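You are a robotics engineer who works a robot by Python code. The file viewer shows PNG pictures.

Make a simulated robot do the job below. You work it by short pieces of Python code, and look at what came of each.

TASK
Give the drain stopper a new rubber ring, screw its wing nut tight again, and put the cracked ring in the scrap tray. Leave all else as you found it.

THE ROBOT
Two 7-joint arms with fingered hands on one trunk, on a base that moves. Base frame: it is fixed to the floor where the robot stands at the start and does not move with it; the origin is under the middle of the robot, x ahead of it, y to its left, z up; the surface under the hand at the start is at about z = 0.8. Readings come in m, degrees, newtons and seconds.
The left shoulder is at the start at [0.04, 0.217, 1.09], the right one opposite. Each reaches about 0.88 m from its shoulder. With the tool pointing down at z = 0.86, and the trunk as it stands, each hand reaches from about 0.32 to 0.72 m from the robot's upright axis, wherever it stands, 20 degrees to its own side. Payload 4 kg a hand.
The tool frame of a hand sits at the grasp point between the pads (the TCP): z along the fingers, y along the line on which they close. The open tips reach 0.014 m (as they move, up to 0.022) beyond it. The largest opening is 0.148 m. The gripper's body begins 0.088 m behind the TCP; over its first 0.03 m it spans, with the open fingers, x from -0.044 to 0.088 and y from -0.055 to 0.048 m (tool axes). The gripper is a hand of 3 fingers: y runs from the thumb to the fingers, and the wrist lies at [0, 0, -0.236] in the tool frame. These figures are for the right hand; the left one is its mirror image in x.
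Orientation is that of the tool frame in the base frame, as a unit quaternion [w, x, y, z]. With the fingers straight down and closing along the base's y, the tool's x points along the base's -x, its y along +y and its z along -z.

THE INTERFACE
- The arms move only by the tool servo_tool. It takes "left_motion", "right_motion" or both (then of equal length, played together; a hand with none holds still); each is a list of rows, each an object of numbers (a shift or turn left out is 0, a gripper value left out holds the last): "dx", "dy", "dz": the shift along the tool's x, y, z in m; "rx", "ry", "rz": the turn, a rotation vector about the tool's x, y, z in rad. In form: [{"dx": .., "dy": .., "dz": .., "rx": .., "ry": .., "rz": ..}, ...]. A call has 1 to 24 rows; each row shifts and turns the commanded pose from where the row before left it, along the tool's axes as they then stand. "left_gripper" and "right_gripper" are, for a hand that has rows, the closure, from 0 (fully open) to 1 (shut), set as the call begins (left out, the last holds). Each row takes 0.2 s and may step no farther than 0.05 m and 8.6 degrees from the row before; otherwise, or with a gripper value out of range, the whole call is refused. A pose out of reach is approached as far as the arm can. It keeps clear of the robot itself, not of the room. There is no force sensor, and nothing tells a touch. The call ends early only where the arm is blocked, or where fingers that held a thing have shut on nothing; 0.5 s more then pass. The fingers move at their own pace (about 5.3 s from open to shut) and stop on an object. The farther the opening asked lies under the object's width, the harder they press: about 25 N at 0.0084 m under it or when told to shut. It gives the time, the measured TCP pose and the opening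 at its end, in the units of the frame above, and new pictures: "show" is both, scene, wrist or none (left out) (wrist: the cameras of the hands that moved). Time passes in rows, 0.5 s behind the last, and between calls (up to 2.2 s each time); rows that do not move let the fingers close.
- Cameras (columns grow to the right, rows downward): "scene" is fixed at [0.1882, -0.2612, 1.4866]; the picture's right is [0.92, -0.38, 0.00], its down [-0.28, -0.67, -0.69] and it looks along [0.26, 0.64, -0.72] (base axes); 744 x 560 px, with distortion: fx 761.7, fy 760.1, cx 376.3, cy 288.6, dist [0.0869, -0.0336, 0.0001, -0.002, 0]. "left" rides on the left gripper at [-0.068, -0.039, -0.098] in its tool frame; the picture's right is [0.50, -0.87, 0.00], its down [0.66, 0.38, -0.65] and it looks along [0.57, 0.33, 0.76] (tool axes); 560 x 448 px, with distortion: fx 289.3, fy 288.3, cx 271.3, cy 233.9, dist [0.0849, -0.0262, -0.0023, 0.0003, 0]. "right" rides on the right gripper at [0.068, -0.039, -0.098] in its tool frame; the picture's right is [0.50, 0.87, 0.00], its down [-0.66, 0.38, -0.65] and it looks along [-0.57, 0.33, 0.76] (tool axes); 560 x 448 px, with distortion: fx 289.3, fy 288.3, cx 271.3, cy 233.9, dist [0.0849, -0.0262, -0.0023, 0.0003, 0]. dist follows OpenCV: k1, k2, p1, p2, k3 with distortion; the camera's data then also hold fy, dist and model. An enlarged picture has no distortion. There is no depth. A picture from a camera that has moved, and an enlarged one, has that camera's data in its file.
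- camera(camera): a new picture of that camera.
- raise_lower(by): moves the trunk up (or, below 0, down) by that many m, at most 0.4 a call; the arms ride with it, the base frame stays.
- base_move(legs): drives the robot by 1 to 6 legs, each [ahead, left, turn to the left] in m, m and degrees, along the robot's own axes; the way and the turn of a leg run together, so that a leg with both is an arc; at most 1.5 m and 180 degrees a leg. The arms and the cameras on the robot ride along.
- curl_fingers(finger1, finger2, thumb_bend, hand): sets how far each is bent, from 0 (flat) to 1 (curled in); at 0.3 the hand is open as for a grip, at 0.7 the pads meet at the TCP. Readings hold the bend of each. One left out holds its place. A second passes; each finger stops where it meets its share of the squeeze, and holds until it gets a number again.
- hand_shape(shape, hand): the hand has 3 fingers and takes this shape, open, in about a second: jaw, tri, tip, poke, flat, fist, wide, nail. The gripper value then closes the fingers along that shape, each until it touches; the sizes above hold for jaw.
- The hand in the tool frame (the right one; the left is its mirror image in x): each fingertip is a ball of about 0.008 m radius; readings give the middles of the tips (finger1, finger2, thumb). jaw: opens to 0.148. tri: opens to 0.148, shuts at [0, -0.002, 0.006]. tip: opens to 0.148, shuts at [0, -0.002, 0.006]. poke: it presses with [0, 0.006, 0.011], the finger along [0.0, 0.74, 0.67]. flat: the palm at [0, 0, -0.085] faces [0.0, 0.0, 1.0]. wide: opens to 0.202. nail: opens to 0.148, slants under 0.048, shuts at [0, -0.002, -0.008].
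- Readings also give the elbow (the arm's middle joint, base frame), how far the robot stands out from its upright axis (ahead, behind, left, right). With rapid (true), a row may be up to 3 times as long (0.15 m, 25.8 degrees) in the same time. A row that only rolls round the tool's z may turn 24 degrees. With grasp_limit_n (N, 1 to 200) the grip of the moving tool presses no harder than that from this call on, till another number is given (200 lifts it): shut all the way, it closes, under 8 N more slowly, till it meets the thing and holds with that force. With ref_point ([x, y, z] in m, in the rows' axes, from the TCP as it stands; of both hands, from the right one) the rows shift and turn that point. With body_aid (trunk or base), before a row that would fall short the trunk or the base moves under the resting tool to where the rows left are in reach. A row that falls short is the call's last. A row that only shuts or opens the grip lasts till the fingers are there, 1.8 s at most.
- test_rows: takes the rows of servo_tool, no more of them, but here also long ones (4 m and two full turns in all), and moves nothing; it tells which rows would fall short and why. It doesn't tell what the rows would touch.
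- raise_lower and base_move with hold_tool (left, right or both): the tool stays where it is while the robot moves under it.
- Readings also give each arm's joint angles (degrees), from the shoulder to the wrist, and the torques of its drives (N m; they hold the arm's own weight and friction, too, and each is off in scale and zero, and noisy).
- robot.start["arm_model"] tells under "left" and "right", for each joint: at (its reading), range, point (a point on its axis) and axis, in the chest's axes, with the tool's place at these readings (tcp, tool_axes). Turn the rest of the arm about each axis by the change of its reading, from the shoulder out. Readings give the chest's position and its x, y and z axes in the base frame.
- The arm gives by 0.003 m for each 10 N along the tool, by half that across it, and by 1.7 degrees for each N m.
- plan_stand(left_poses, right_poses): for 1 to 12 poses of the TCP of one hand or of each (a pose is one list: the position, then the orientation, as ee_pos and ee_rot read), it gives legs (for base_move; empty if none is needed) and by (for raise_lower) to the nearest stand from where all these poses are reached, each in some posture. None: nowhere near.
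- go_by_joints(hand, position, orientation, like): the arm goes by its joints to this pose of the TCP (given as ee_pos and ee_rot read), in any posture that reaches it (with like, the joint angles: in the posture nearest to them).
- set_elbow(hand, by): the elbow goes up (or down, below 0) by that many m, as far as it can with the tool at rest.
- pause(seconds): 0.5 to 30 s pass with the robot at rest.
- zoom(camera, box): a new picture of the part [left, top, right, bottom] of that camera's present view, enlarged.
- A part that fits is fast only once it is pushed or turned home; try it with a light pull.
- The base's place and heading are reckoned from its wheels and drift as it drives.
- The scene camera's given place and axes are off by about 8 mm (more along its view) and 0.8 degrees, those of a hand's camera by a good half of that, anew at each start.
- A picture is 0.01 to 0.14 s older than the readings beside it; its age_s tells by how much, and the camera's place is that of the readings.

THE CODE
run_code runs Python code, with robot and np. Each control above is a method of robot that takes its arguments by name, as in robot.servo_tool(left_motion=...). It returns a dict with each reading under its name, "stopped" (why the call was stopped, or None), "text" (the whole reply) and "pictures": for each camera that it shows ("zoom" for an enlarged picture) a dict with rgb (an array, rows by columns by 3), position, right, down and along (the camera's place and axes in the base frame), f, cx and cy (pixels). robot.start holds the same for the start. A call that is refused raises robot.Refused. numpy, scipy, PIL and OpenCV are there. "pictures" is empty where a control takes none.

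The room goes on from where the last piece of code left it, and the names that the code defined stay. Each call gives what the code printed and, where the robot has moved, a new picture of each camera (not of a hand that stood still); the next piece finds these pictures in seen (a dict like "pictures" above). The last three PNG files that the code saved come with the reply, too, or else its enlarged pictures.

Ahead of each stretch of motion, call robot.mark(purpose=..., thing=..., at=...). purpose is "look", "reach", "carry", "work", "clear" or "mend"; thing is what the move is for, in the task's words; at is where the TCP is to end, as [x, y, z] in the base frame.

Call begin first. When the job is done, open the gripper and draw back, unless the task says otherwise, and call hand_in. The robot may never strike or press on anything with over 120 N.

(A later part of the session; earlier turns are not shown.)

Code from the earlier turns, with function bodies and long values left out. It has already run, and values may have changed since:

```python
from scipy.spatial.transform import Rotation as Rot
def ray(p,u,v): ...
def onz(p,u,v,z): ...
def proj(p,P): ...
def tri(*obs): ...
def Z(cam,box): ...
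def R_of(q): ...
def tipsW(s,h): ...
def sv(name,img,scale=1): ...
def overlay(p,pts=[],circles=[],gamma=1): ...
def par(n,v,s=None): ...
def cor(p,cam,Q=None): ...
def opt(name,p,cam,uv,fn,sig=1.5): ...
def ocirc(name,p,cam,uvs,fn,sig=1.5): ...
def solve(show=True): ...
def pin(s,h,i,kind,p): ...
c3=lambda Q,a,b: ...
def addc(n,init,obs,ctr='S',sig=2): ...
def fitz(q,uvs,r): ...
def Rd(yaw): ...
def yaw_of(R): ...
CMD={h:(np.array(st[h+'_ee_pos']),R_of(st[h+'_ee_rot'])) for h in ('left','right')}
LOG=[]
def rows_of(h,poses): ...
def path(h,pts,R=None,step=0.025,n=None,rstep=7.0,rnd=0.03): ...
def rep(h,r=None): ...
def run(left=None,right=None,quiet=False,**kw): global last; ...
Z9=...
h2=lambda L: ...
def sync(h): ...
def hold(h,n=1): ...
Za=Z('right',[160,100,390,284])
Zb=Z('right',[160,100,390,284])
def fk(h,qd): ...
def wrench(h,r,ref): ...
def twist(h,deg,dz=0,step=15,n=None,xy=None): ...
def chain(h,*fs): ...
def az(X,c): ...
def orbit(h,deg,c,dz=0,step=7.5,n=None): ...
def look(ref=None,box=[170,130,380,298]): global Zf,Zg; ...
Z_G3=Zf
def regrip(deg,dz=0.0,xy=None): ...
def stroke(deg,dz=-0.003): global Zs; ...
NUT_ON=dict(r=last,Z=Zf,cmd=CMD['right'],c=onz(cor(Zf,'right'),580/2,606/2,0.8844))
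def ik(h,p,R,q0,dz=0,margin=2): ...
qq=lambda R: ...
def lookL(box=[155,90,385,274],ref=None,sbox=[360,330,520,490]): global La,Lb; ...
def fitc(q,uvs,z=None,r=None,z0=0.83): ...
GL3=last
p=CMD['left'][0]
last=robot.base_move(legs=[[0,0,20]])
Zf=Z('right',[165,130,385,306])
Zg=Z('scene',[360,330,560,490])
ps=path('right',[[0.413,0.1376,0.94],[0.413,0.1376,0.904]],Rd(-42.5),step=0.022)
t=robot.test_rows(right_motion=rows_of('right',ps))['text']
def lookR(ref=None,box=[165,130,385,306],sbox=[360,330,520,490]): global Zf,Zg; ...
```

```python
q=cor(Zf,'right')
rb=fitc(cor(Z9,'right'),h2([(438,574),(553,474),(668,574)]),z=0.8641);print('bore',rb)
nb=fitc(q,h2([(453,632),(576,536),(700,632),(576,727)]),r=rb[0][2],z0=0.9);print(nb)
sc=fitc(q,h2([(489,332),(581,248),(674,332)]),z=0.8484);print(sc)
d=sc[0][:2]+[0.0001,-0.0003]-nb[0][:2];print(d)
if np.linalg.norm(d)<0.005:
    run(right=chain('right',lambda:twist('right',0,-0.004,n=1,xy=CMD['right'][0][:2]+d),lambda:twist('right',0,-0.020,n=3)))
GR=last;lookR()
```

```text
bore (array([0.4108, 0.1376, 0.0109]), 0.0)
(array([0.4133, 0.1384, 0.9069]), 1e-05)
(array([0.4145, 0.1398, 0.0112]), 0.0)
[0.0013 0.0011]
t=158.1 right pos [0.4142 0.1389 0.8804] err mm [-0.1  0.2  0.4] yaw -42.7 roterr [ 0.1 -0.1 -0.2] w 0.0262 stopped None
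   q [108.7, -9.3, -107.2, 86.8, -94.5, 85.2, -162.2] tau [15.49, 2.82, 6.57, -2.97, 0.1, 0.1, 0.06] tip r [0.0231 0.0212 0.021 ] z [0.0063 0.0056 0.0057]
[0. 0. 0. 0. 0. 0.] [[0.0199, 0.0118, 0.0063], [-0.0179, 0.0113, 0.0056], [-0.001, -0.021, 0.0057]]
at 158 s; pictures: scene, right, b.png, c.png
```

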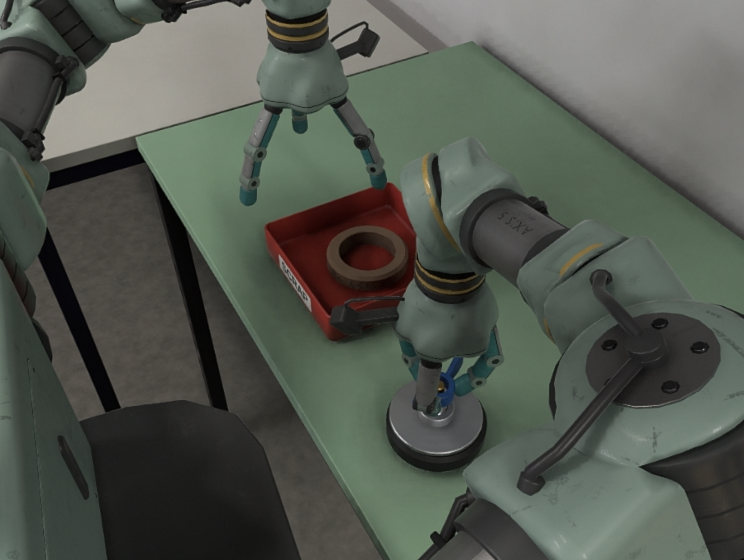

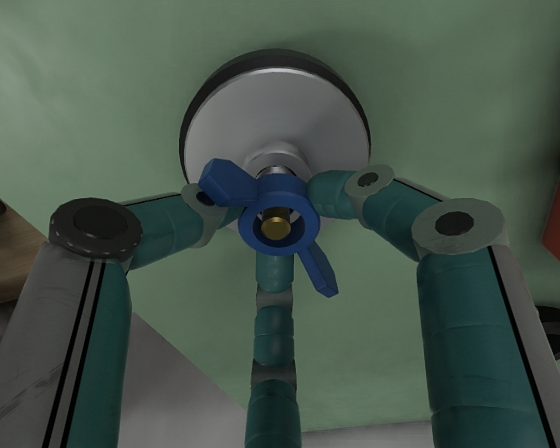

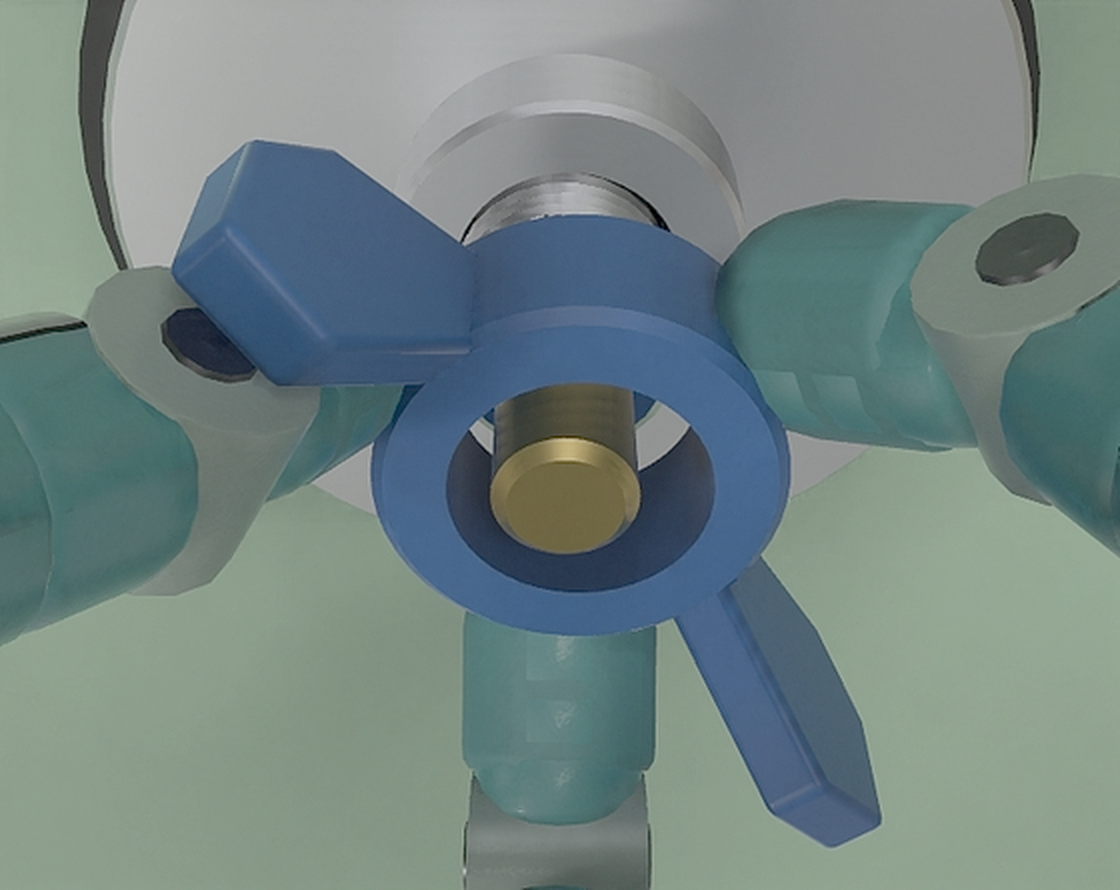

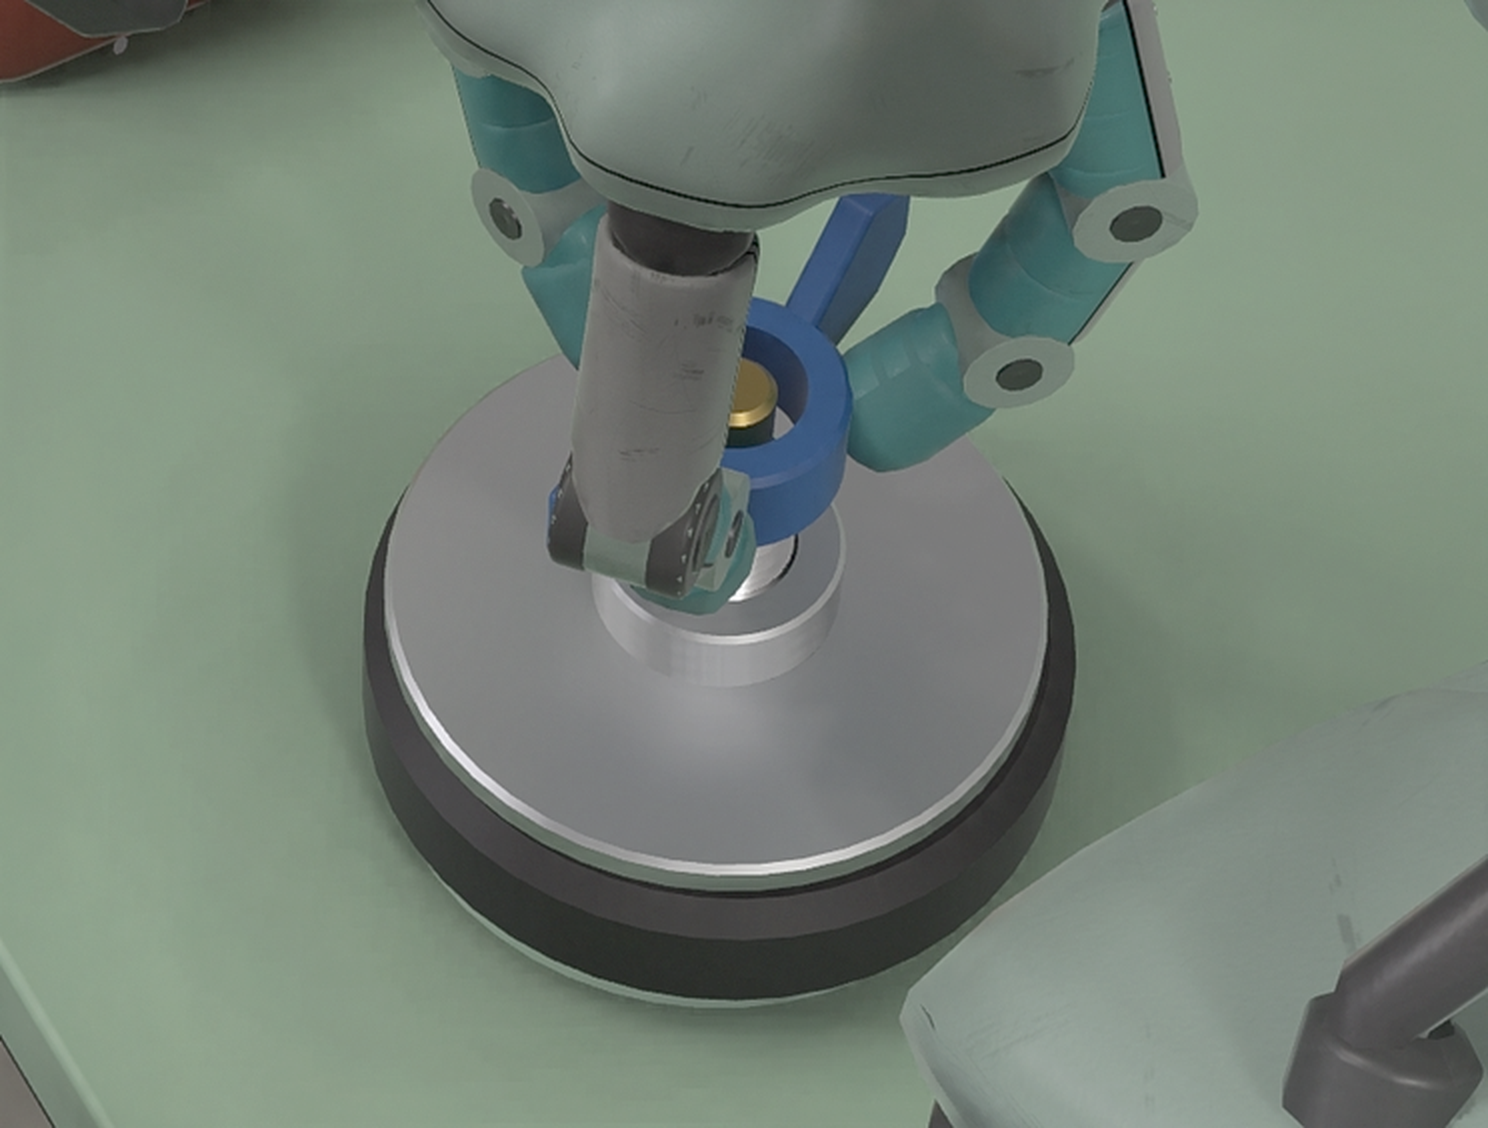

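```python
q=cor(Zf,'right')
nb=fitc(q,h2([(446,490),(580,383),(715,490),(580,592)]),r=0.0109,z0=0.88);pc=onz(q,565/2,506/2,0.8847);print(nb,pc)
d=pc[:2]-nb[0][:2];print(d)
# reference: the same measure when the nut sat on the thread
q0=cor(NUT_ON['Z'],'right');n0=fitc(q0,h2([(446,498),(580,392),(716,498)]),r=0.0109,z0=0.87);d0=onz(q0,580/2,606/2,0.8847)[:2]-n0[0][:2];print(n0,d0)
run(right=chain('right',lambda:twist('right',0,-0.001,n=1,xy=CMD['right'][0][:2]+d),lambda:twist('right',0,-0.0135,n=5)))
lookR(GR)
```

```text
(array([0.4137, 0.1412, 0.8829]), 1e-05) [0.4133 0.14   0.8847]
[-0.0005 -0.0012]
(array([0.4151, 0.1402, 0.8721]), 0.0) [-0.0005 -0.0002]
t=160.0 right pos [0.4137 0.1365 0.8693] err mm [-0.1 -1.   3.8] yaw -42.8 roterr [ 0.1 -0.  -0.3] w 0.0264 stopped None
   q [107.5, -9.3, -107.9, 87.0, -95.2, 84.1, -161.5] tau [13.06, 2.56, 4.47, -3.42, -0.19, -0.16, -0.03] tip r [0.0233 0.0201 0.0195] z [0.0049 0.0044 0.0054]
[ 2.6   0.76 -7.1  -0.02  0.28  0.07] [[0.0203, 0.0114, 0.0049], [-0.0173, 0.0102, 0.0044], [0.0003, -0.0195, 0.0054]]
at 160 s; pictures: scene, right, b.png, c.png
```

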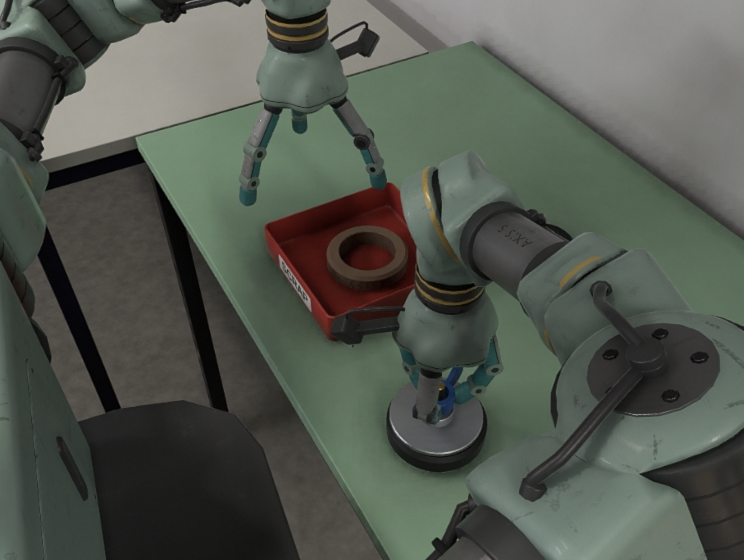

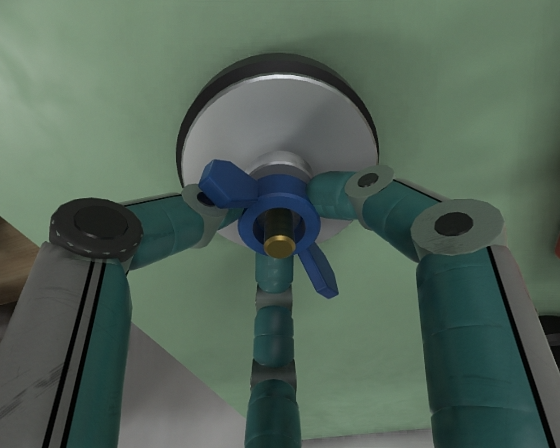

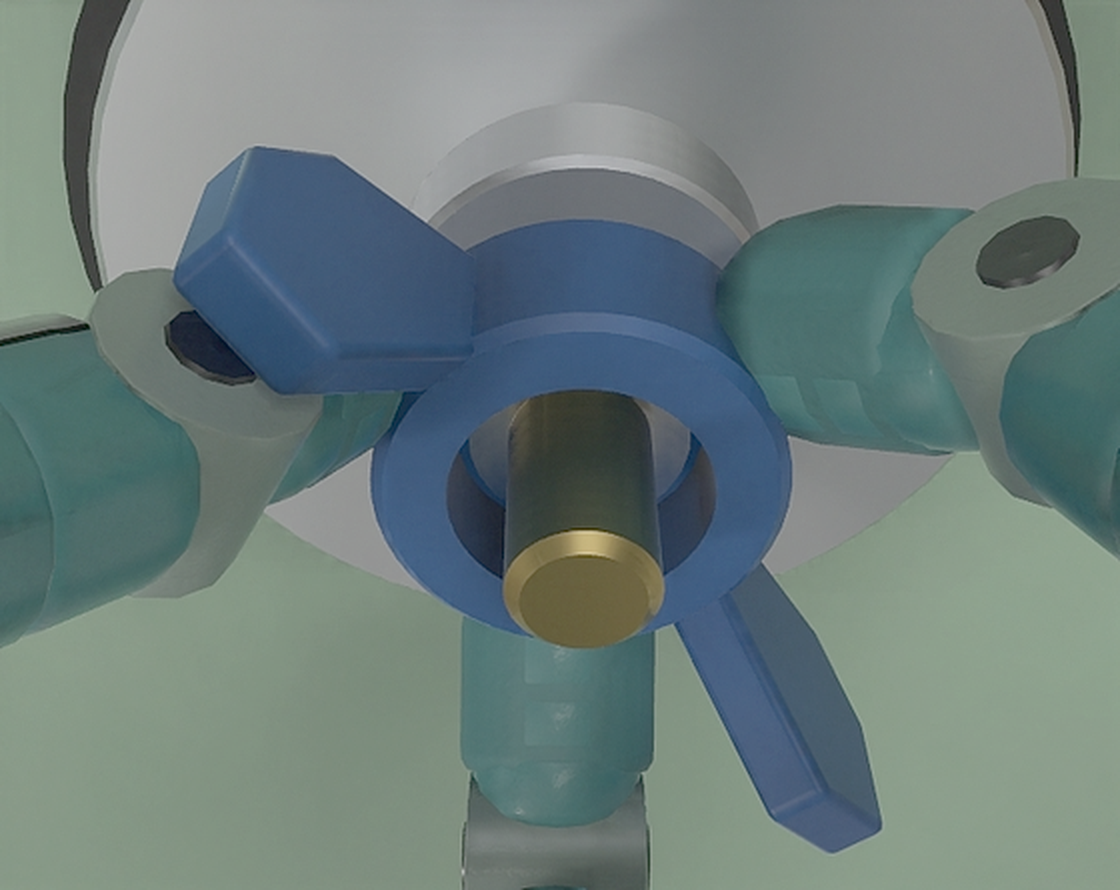

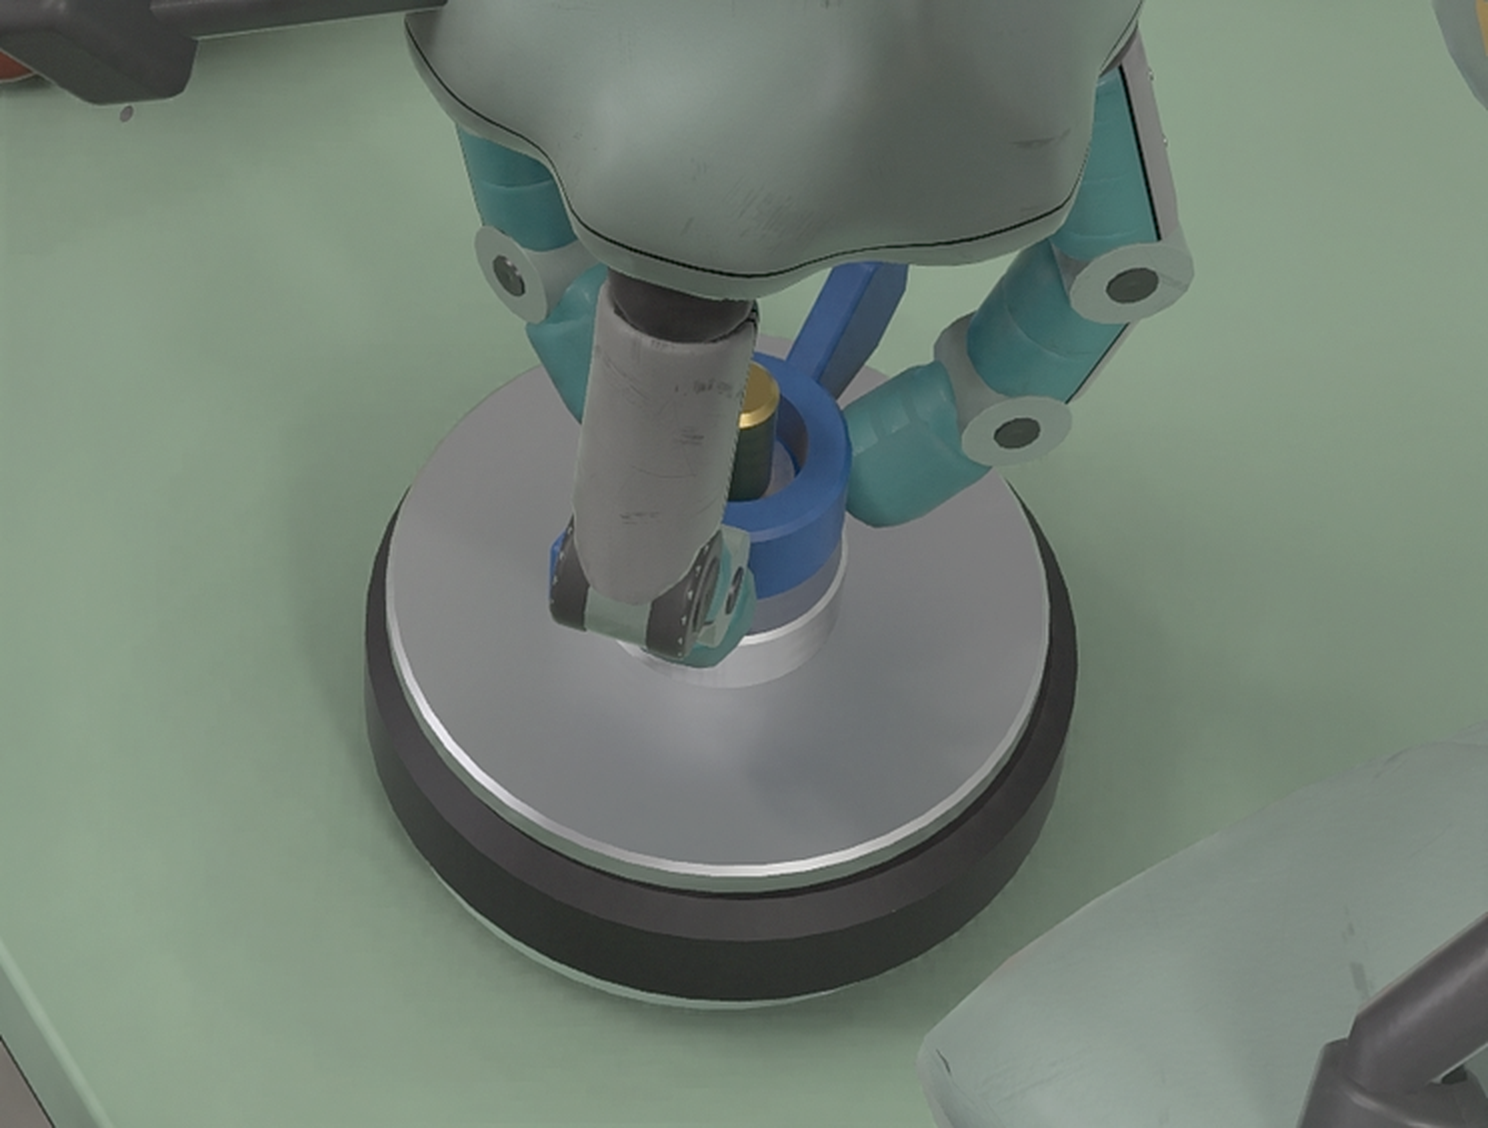

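```python
def roll_about(deg,c_tool,step=19,pre=None):
    """turn about a vertical axis through the tool-frame point c_tool"""
    global last
    s=np.sign(deg)*8;n=int(np.ceil(abs(deg-2*s)/step));L=[s]+[(deg-2*s)/n]*n+[s]
    last=robot.servo_tool(right_motion=[{'rz':float(-np.radians(a))} for a in L],ref_point=[float(c_tool[0]),float(c_tool[1]),0.0]);LOG.append(last)
    p,R=CMD['right'];c=p+R@np.array([c_tool[0],c_tool[1],0]);M=Rot.from_euler('z',deg,degrees=True).as_matrix()
    CMD['right']=(c+M@(p-c),M@R);rep('right')
    if last['stopped']: print(last['text'])
def to_tool(X,r=None):
    r=r or last;return R_of(r['right_ee_rot']).T@(X-np.array(r['right_ee_pos']))
ct=to_tool(onz(cor(Zf,'right'),583/2,601/2,0.8847));print(ct)
robot.mark(purpose='work',thing='wing nut',at=[0.414,0.139,0.867])
try: roll_about(-302,ct)
except robot.Refused as e: print(e)
lookR(GR)
```

```text
[ 0.0022  0.0033 -0.0154]
t=164.3 right pos [0.4165 0.1382 0.8678] err mm [-0.9 -0.6  2.3] yaw 15.7 roterr [0.3 0.2 0.2] w 0.0268 stopped None
   q [95.6, -7.2, -93.8, 86.1, -116.5, 103.3, 134.6] tau [14.43, 2.61, 5.07, -1.84, -0.2, 0.56, 0.1] tip r [0.0237 0.0209 0.0194] z [0.0057 0.0051 0.0052]
[-1.58 -2.15 -3.16 -0.18 -0.63 -0.03] [[0.02, 0.0128, 0.0057], [-0.0174, 0.0116, 0.0051], [-0.0002, -0.0194, 0.0052]]
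at 164 s; pictures: scene, right, b.png, c.png
```

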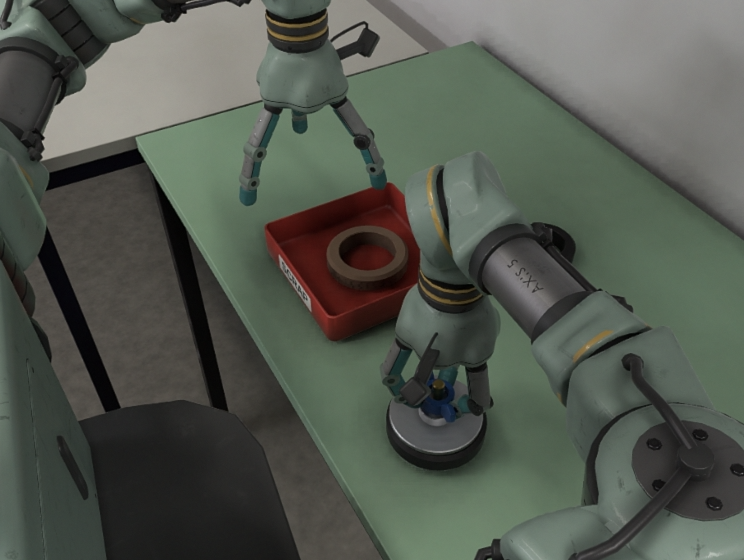

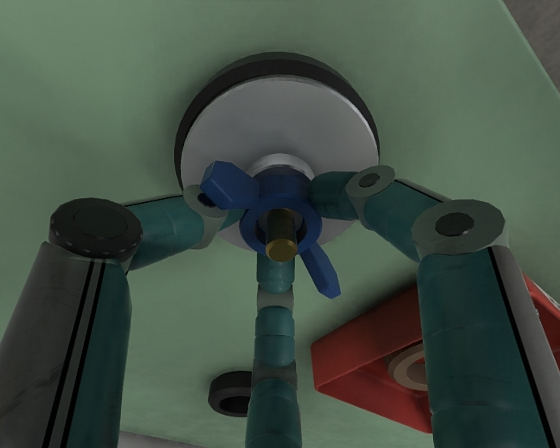

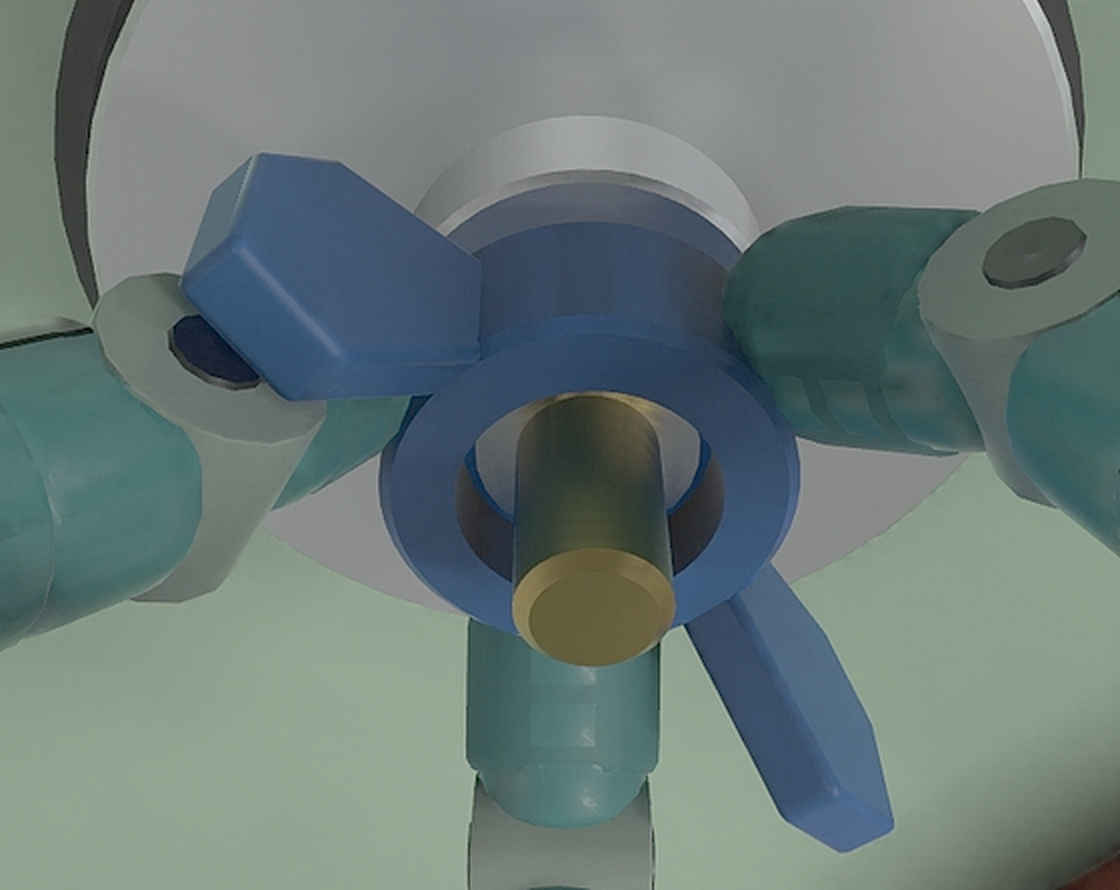

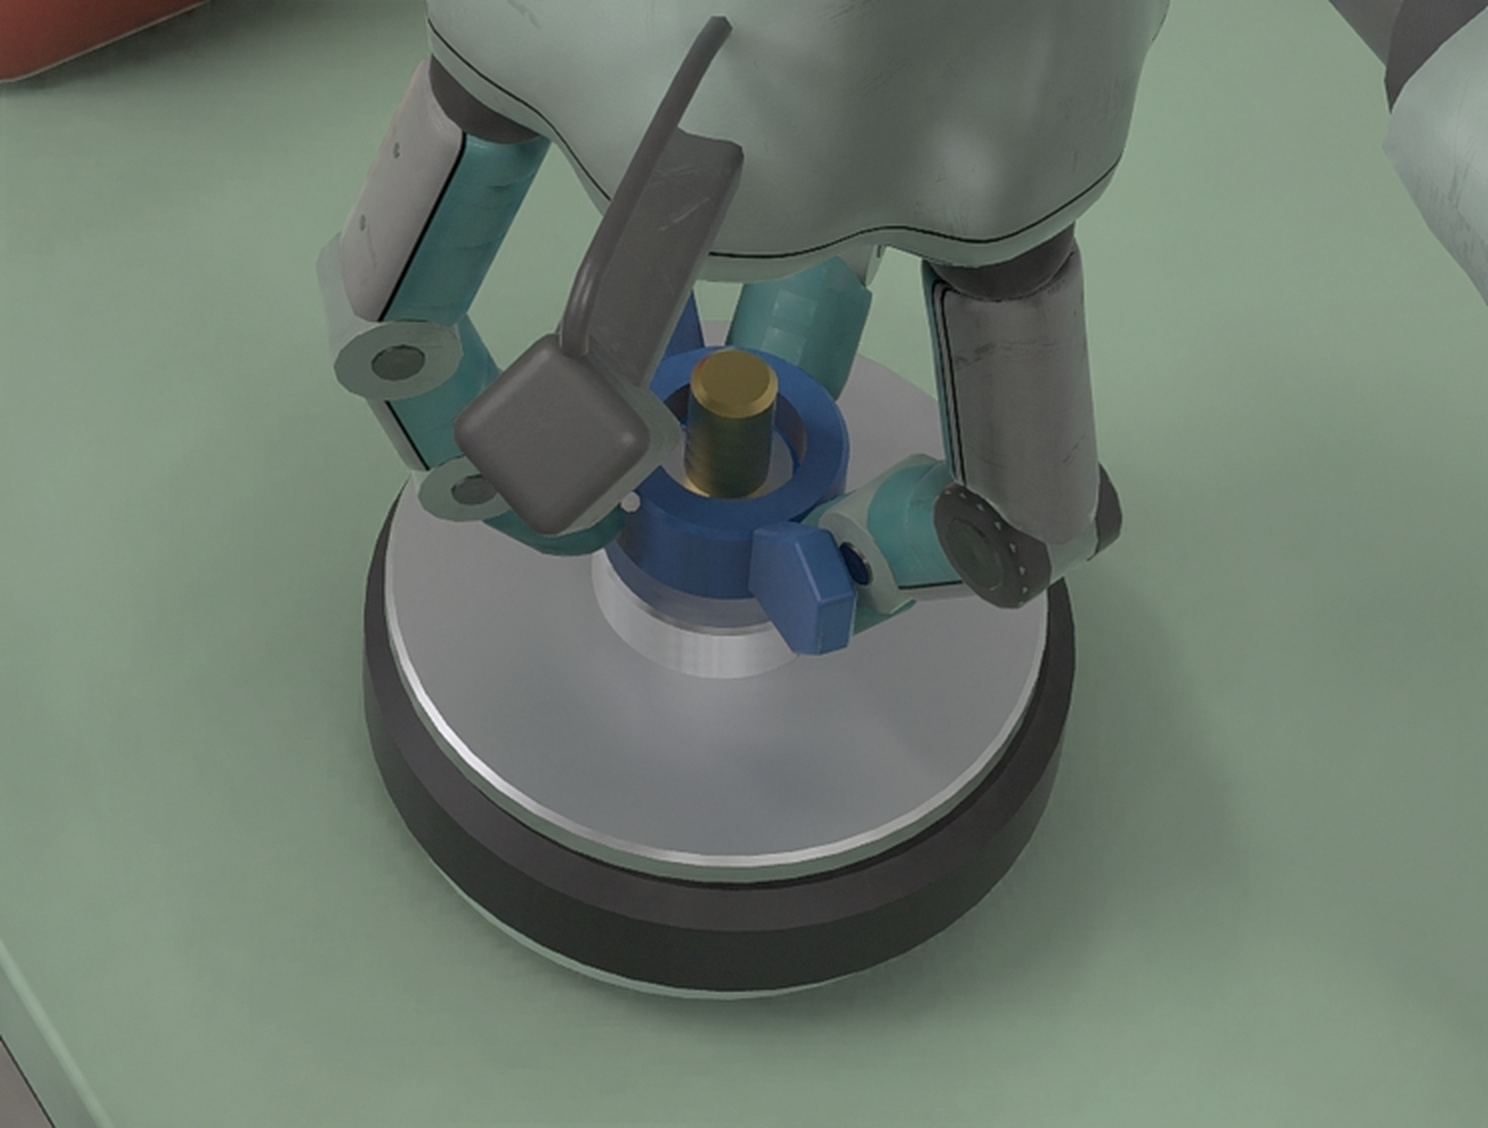

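```python
def nutstate(p,pin,bore,wa=None,wb=None):
    q=cor(p,'right');c=onz(q,pin[0]/2,pin[1]/2,0.8847)
    o,dv=ray(q,bore[0]/2,bore[1]/2);zs=np.linspace(0.86,0.88,2001);X=o+np.outer((zs-o[2])/dv[2],dv)
    z=zs[np.argmin(abs(np.linalg.norm(X[:,:2]-c[:2],axis=1)-0.0109))]
    w=az(onz(q,wa[0]/2,wa[1]/2,z+0.0125),onz(q,wb[0]/2,wb[1]/2,z+0.0125)) if wa else None
    return c,round(z,5),w
print('tight  ',nutstate(Za,(556,766),(556,495)),nutstate(Zb,(557,775),(557,499)))
print('610 deg',nutstate(Z_G3,(539,615),(540,364)))
print('free   ',nutstate(NUT_ON['Z'],(580,606),(580,392)))
c,z,w=nutstate(Zf,(593,619),(590,391),(846,822),(262,319));print('now',c,z,w)
psi=yaw_of(R_of(last['right_ee_rot']));d=300+((w-psi-300+30)%60-30)-1;print(d)
offR=np.array([0.0005,0.0006])
regrip(d,0.0028,xy=c[:2]+offR)
stroke(-d,-0.005)
lookR(GR)
```

```text
tight   (array([0.4096, 0.1373, 0.8847]), np.float64(0.8651), None) (array([0.4094, 0.1377, 0.8847]), np.float64(0.8649), None)
610 deg (array([0.413 , 0.1365, 0.8847]), np.float64(0.8683), None)
free    (array([0.4146, 0.14  , 0.8847]), np.float64(0.87276), None)
now [0.4152 0.1421 0.8847] 0.87109 86.40752728119247
309.66589263304684
t=169.4 right pos [0.4151 0.1411 0.8695] err mm [-0.6 -1.6  1.2] yaw -34.9 roterr [ 0.   0.  -0.1] w 0.0913 stopped None
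   q [108.1, -10.2, -108.7, 85.9, -93.7, 83.3, -169.8] tau [16.24, 4.02, 6.17, -3.1, 0.17, 0.19, -0.03] tip r [0.0538 0.0544 0.0541] z [0.0051 0.0067 0.006 ]
t=173.1 right pos [0.4164 0.1411 0.8681] err mm [ 0.7 -1.6 -0.2] yaw -34.9 roterr [ 0.   0.1 -0.1] w 0.0316 stopped None
   q [107.9, -10.2, -108.8, 85.7, -93.7, 83.3, -170.0] tau [16.26, 4.44, 6.99, -2.74, 0.26, 0.22, 0.1] tip r [0.0221 0.0194 0.023 ] z [0.005  0.0054 0.0052]
t=177.4 right pos [0.4172 0.1421 0.8651] err mm [ 1.5 -0.6  1.8] yaw 15.5 roterr [ 0.  -0.2  0. ] w 0.032 stopped None
   q [95.5, -7.9, -93.8, 85.6, -117.1, 103.6, 134.9] tau [13.72, 0.42, 6.4, -0.74, 0.64, 0.56, 0.13] tip r [0.0217 0.0183 0.023 ] z [0.0042 0.0051 0.0052]
[-5.54  0.21 -2.05 -0.2  -0.68 -0.06] [[0.019, 0.0105, 0.0042], [-0.0153, 0.01, 0.0051], [-0.0002, -0.023, 0.0052]]
at 177 s; pictures: scene, right, a.png, b.png, c.png
```

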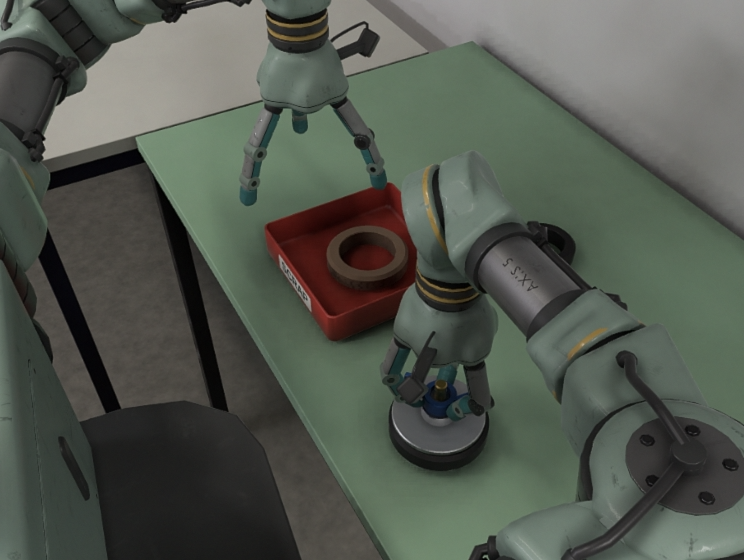

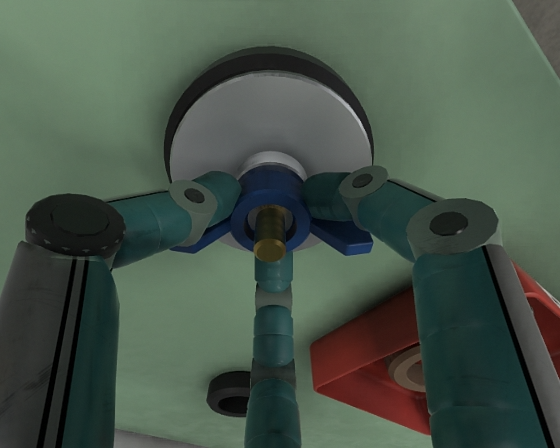

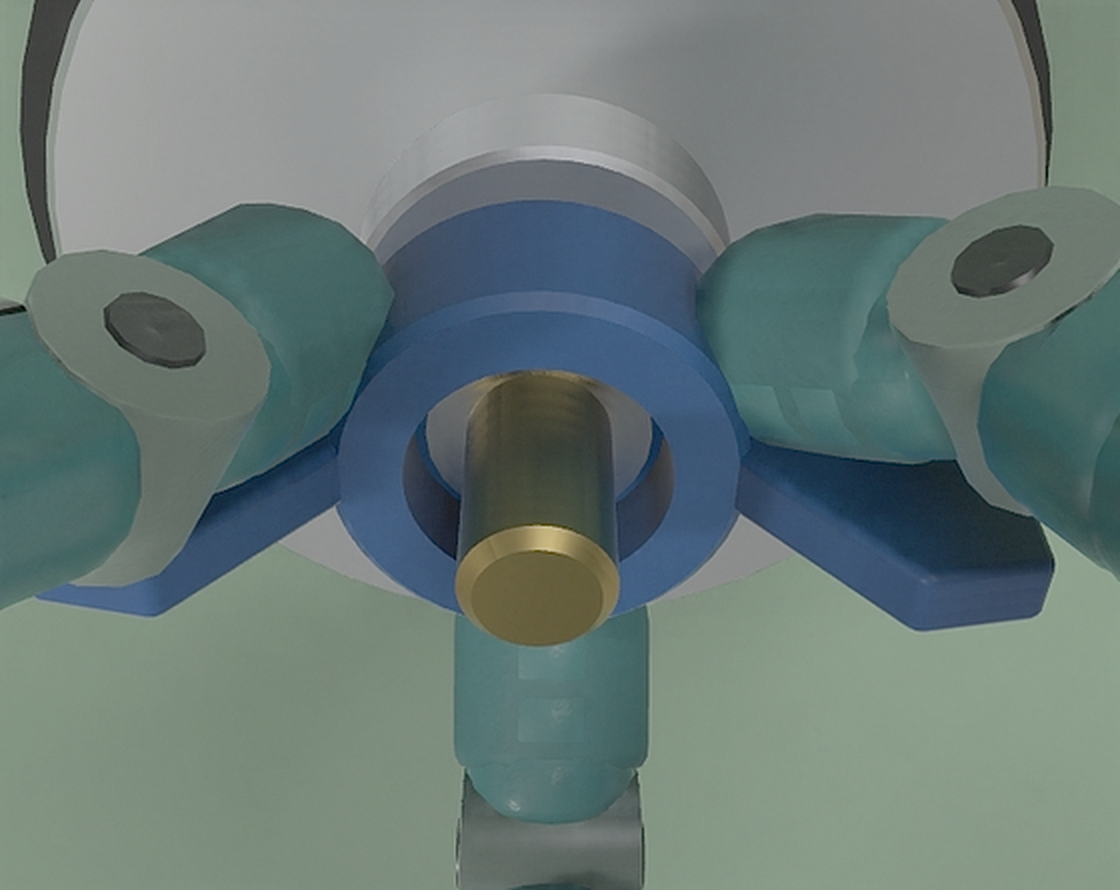

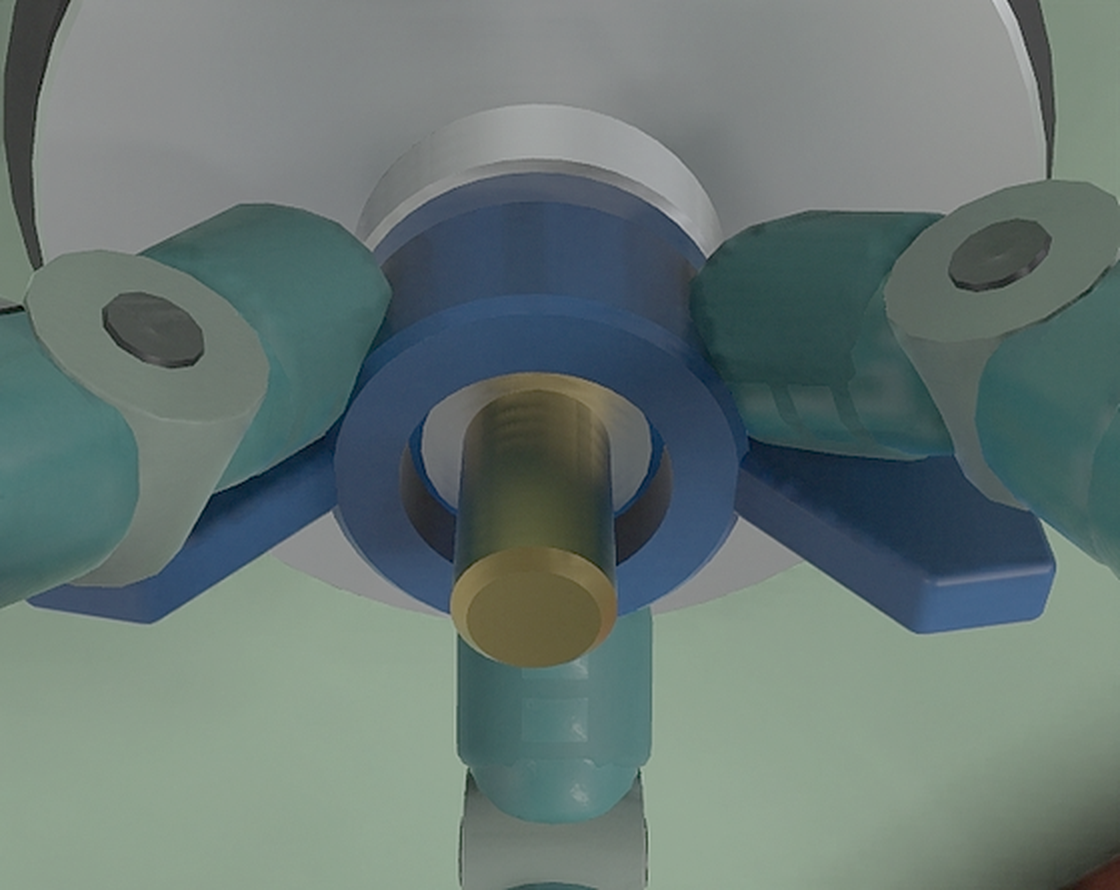

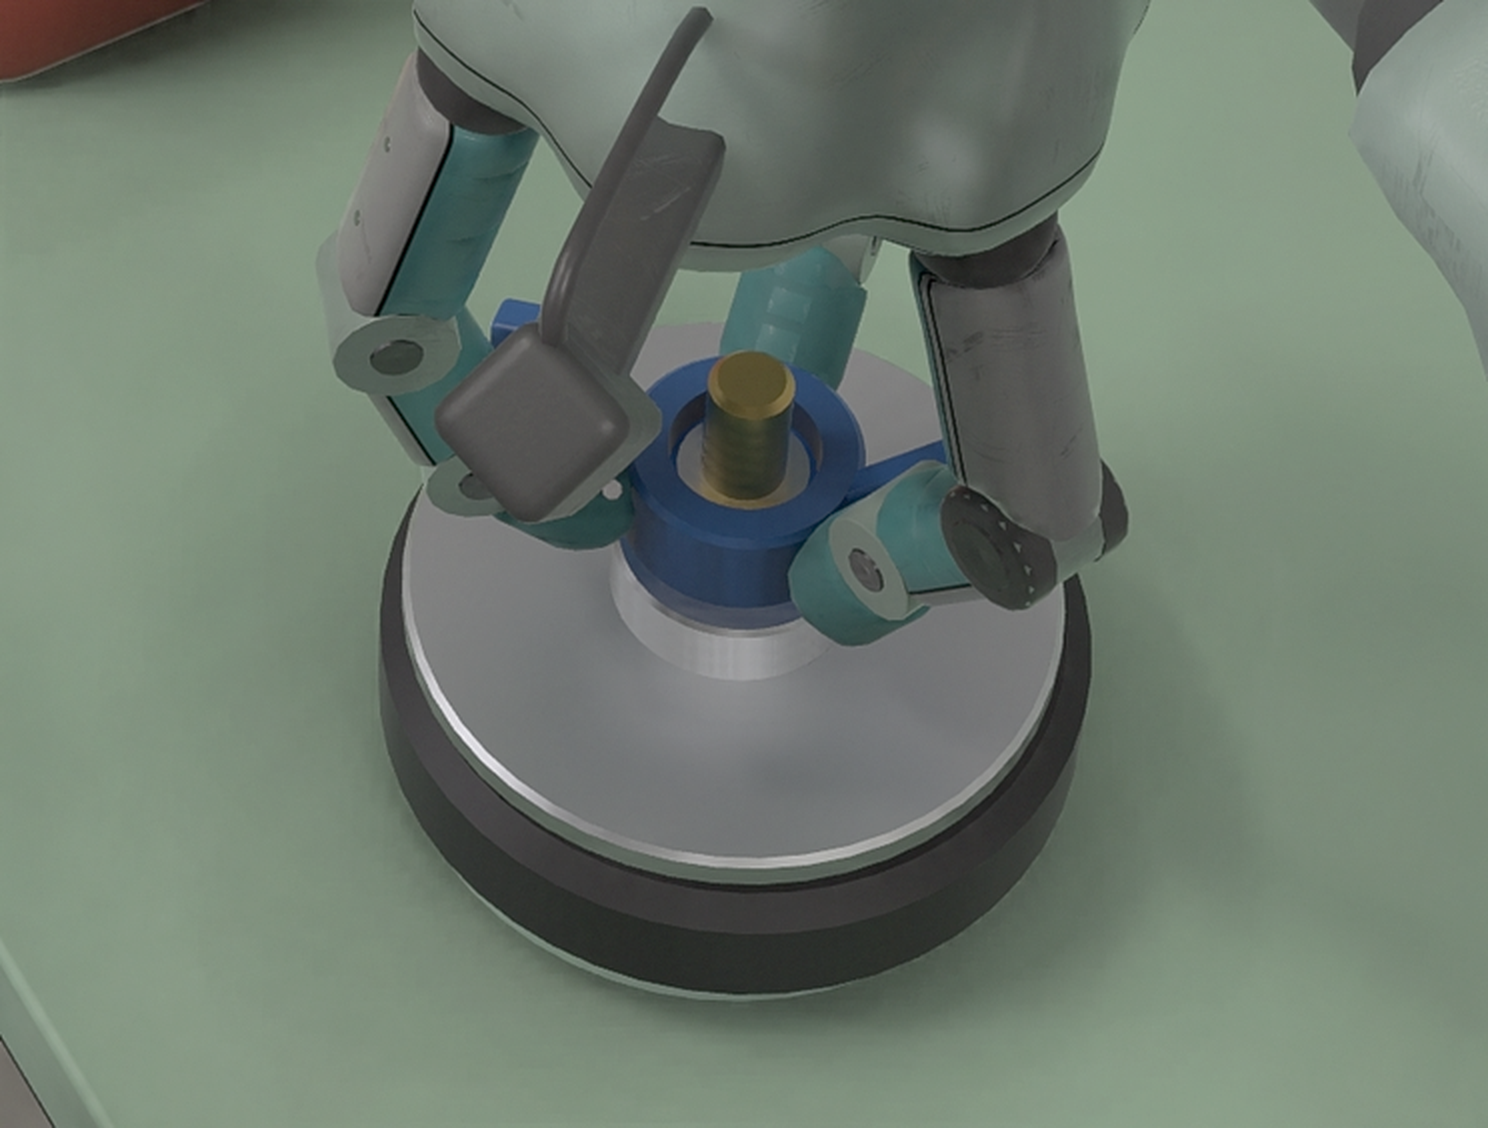

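```python
c,z,w=nutstate(Zf,(534,619),(535,372),(985,602),(92,592));print('now',c,z,w,'left deg',(z-0.865)/0.00197*360)
psi=yaw_of(R_of(last['right_ee_rot']));d=300+((w-psi-300+30)%60-30)-1;print(d)
regrip(d,0.003,xy=c[:2]+[0.0,0.0008])
stroke(-d,-0.005)
lookR(GR)
```

```text
now [0.4175 0.1404 0.8847] 0.86925 134.69912253230135 left deg 776.6497461928891
298.1843322447219
t=182.2 right pos [0.4177 0.1422 0.8682] err mm [0.2 1.  1.9] yaw -46.4 roterr [ 0.   0.  -0.1] w 0.091 stopped None
   q [107.8, -10.1, -108.7, 85.6, -94.1, 83.7, -158.7] tau [16.28, 3.11, 6.48, -3.72, 0.16, 0.26, 0.0] tip r [0.053  0.054  0.0539] z [0.0058 0.0061 0.0056]
t=185.5 right pos [0.4187 0.1402 0.8679] err mm [ 1.2 -1.   1.6] yaw -46.4 roterr [-0.  -0.1 -0.1] w 0.0309 stopped None
   q [107.7, -10.1, -108.8, 85.5, -94.2, 83.7, -158.8] tau [16.54, 2.98, 6.76, -2.64, 0.49, 0.28, 0.04] tip r [0.021  0.0206 0.0235] z [0.0047 0.0052 0.0049]
t=189.5 right pos [0.4195 0.1412 0.8639] err mm [ 2.  -0.   2.6] yaw 15.5 roterr [ 0.1 -0.2  0. ] w 0.0315 stopped None
   q [95.0, -7.6, -93.8, 85.7, -117.6, 103.5, 134.6] tau [13.69, 1.31, 5.76, -0.83, 0.87, 0.67, 0.12] tip r [0.021  0.0196 0.0235] z [0.0047 0.0054 0.0049]
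[-5.29 -1.08 -2.8  -0.01 -0.45 -0.05] [[0.0179, 0.011, 0.0047], [-0.0173, 0.0093, 0.0054], [-0.0001, -0.0235, 0.0049]]
at 190 s; pictures: scene, a.png, b.png, c.png
```

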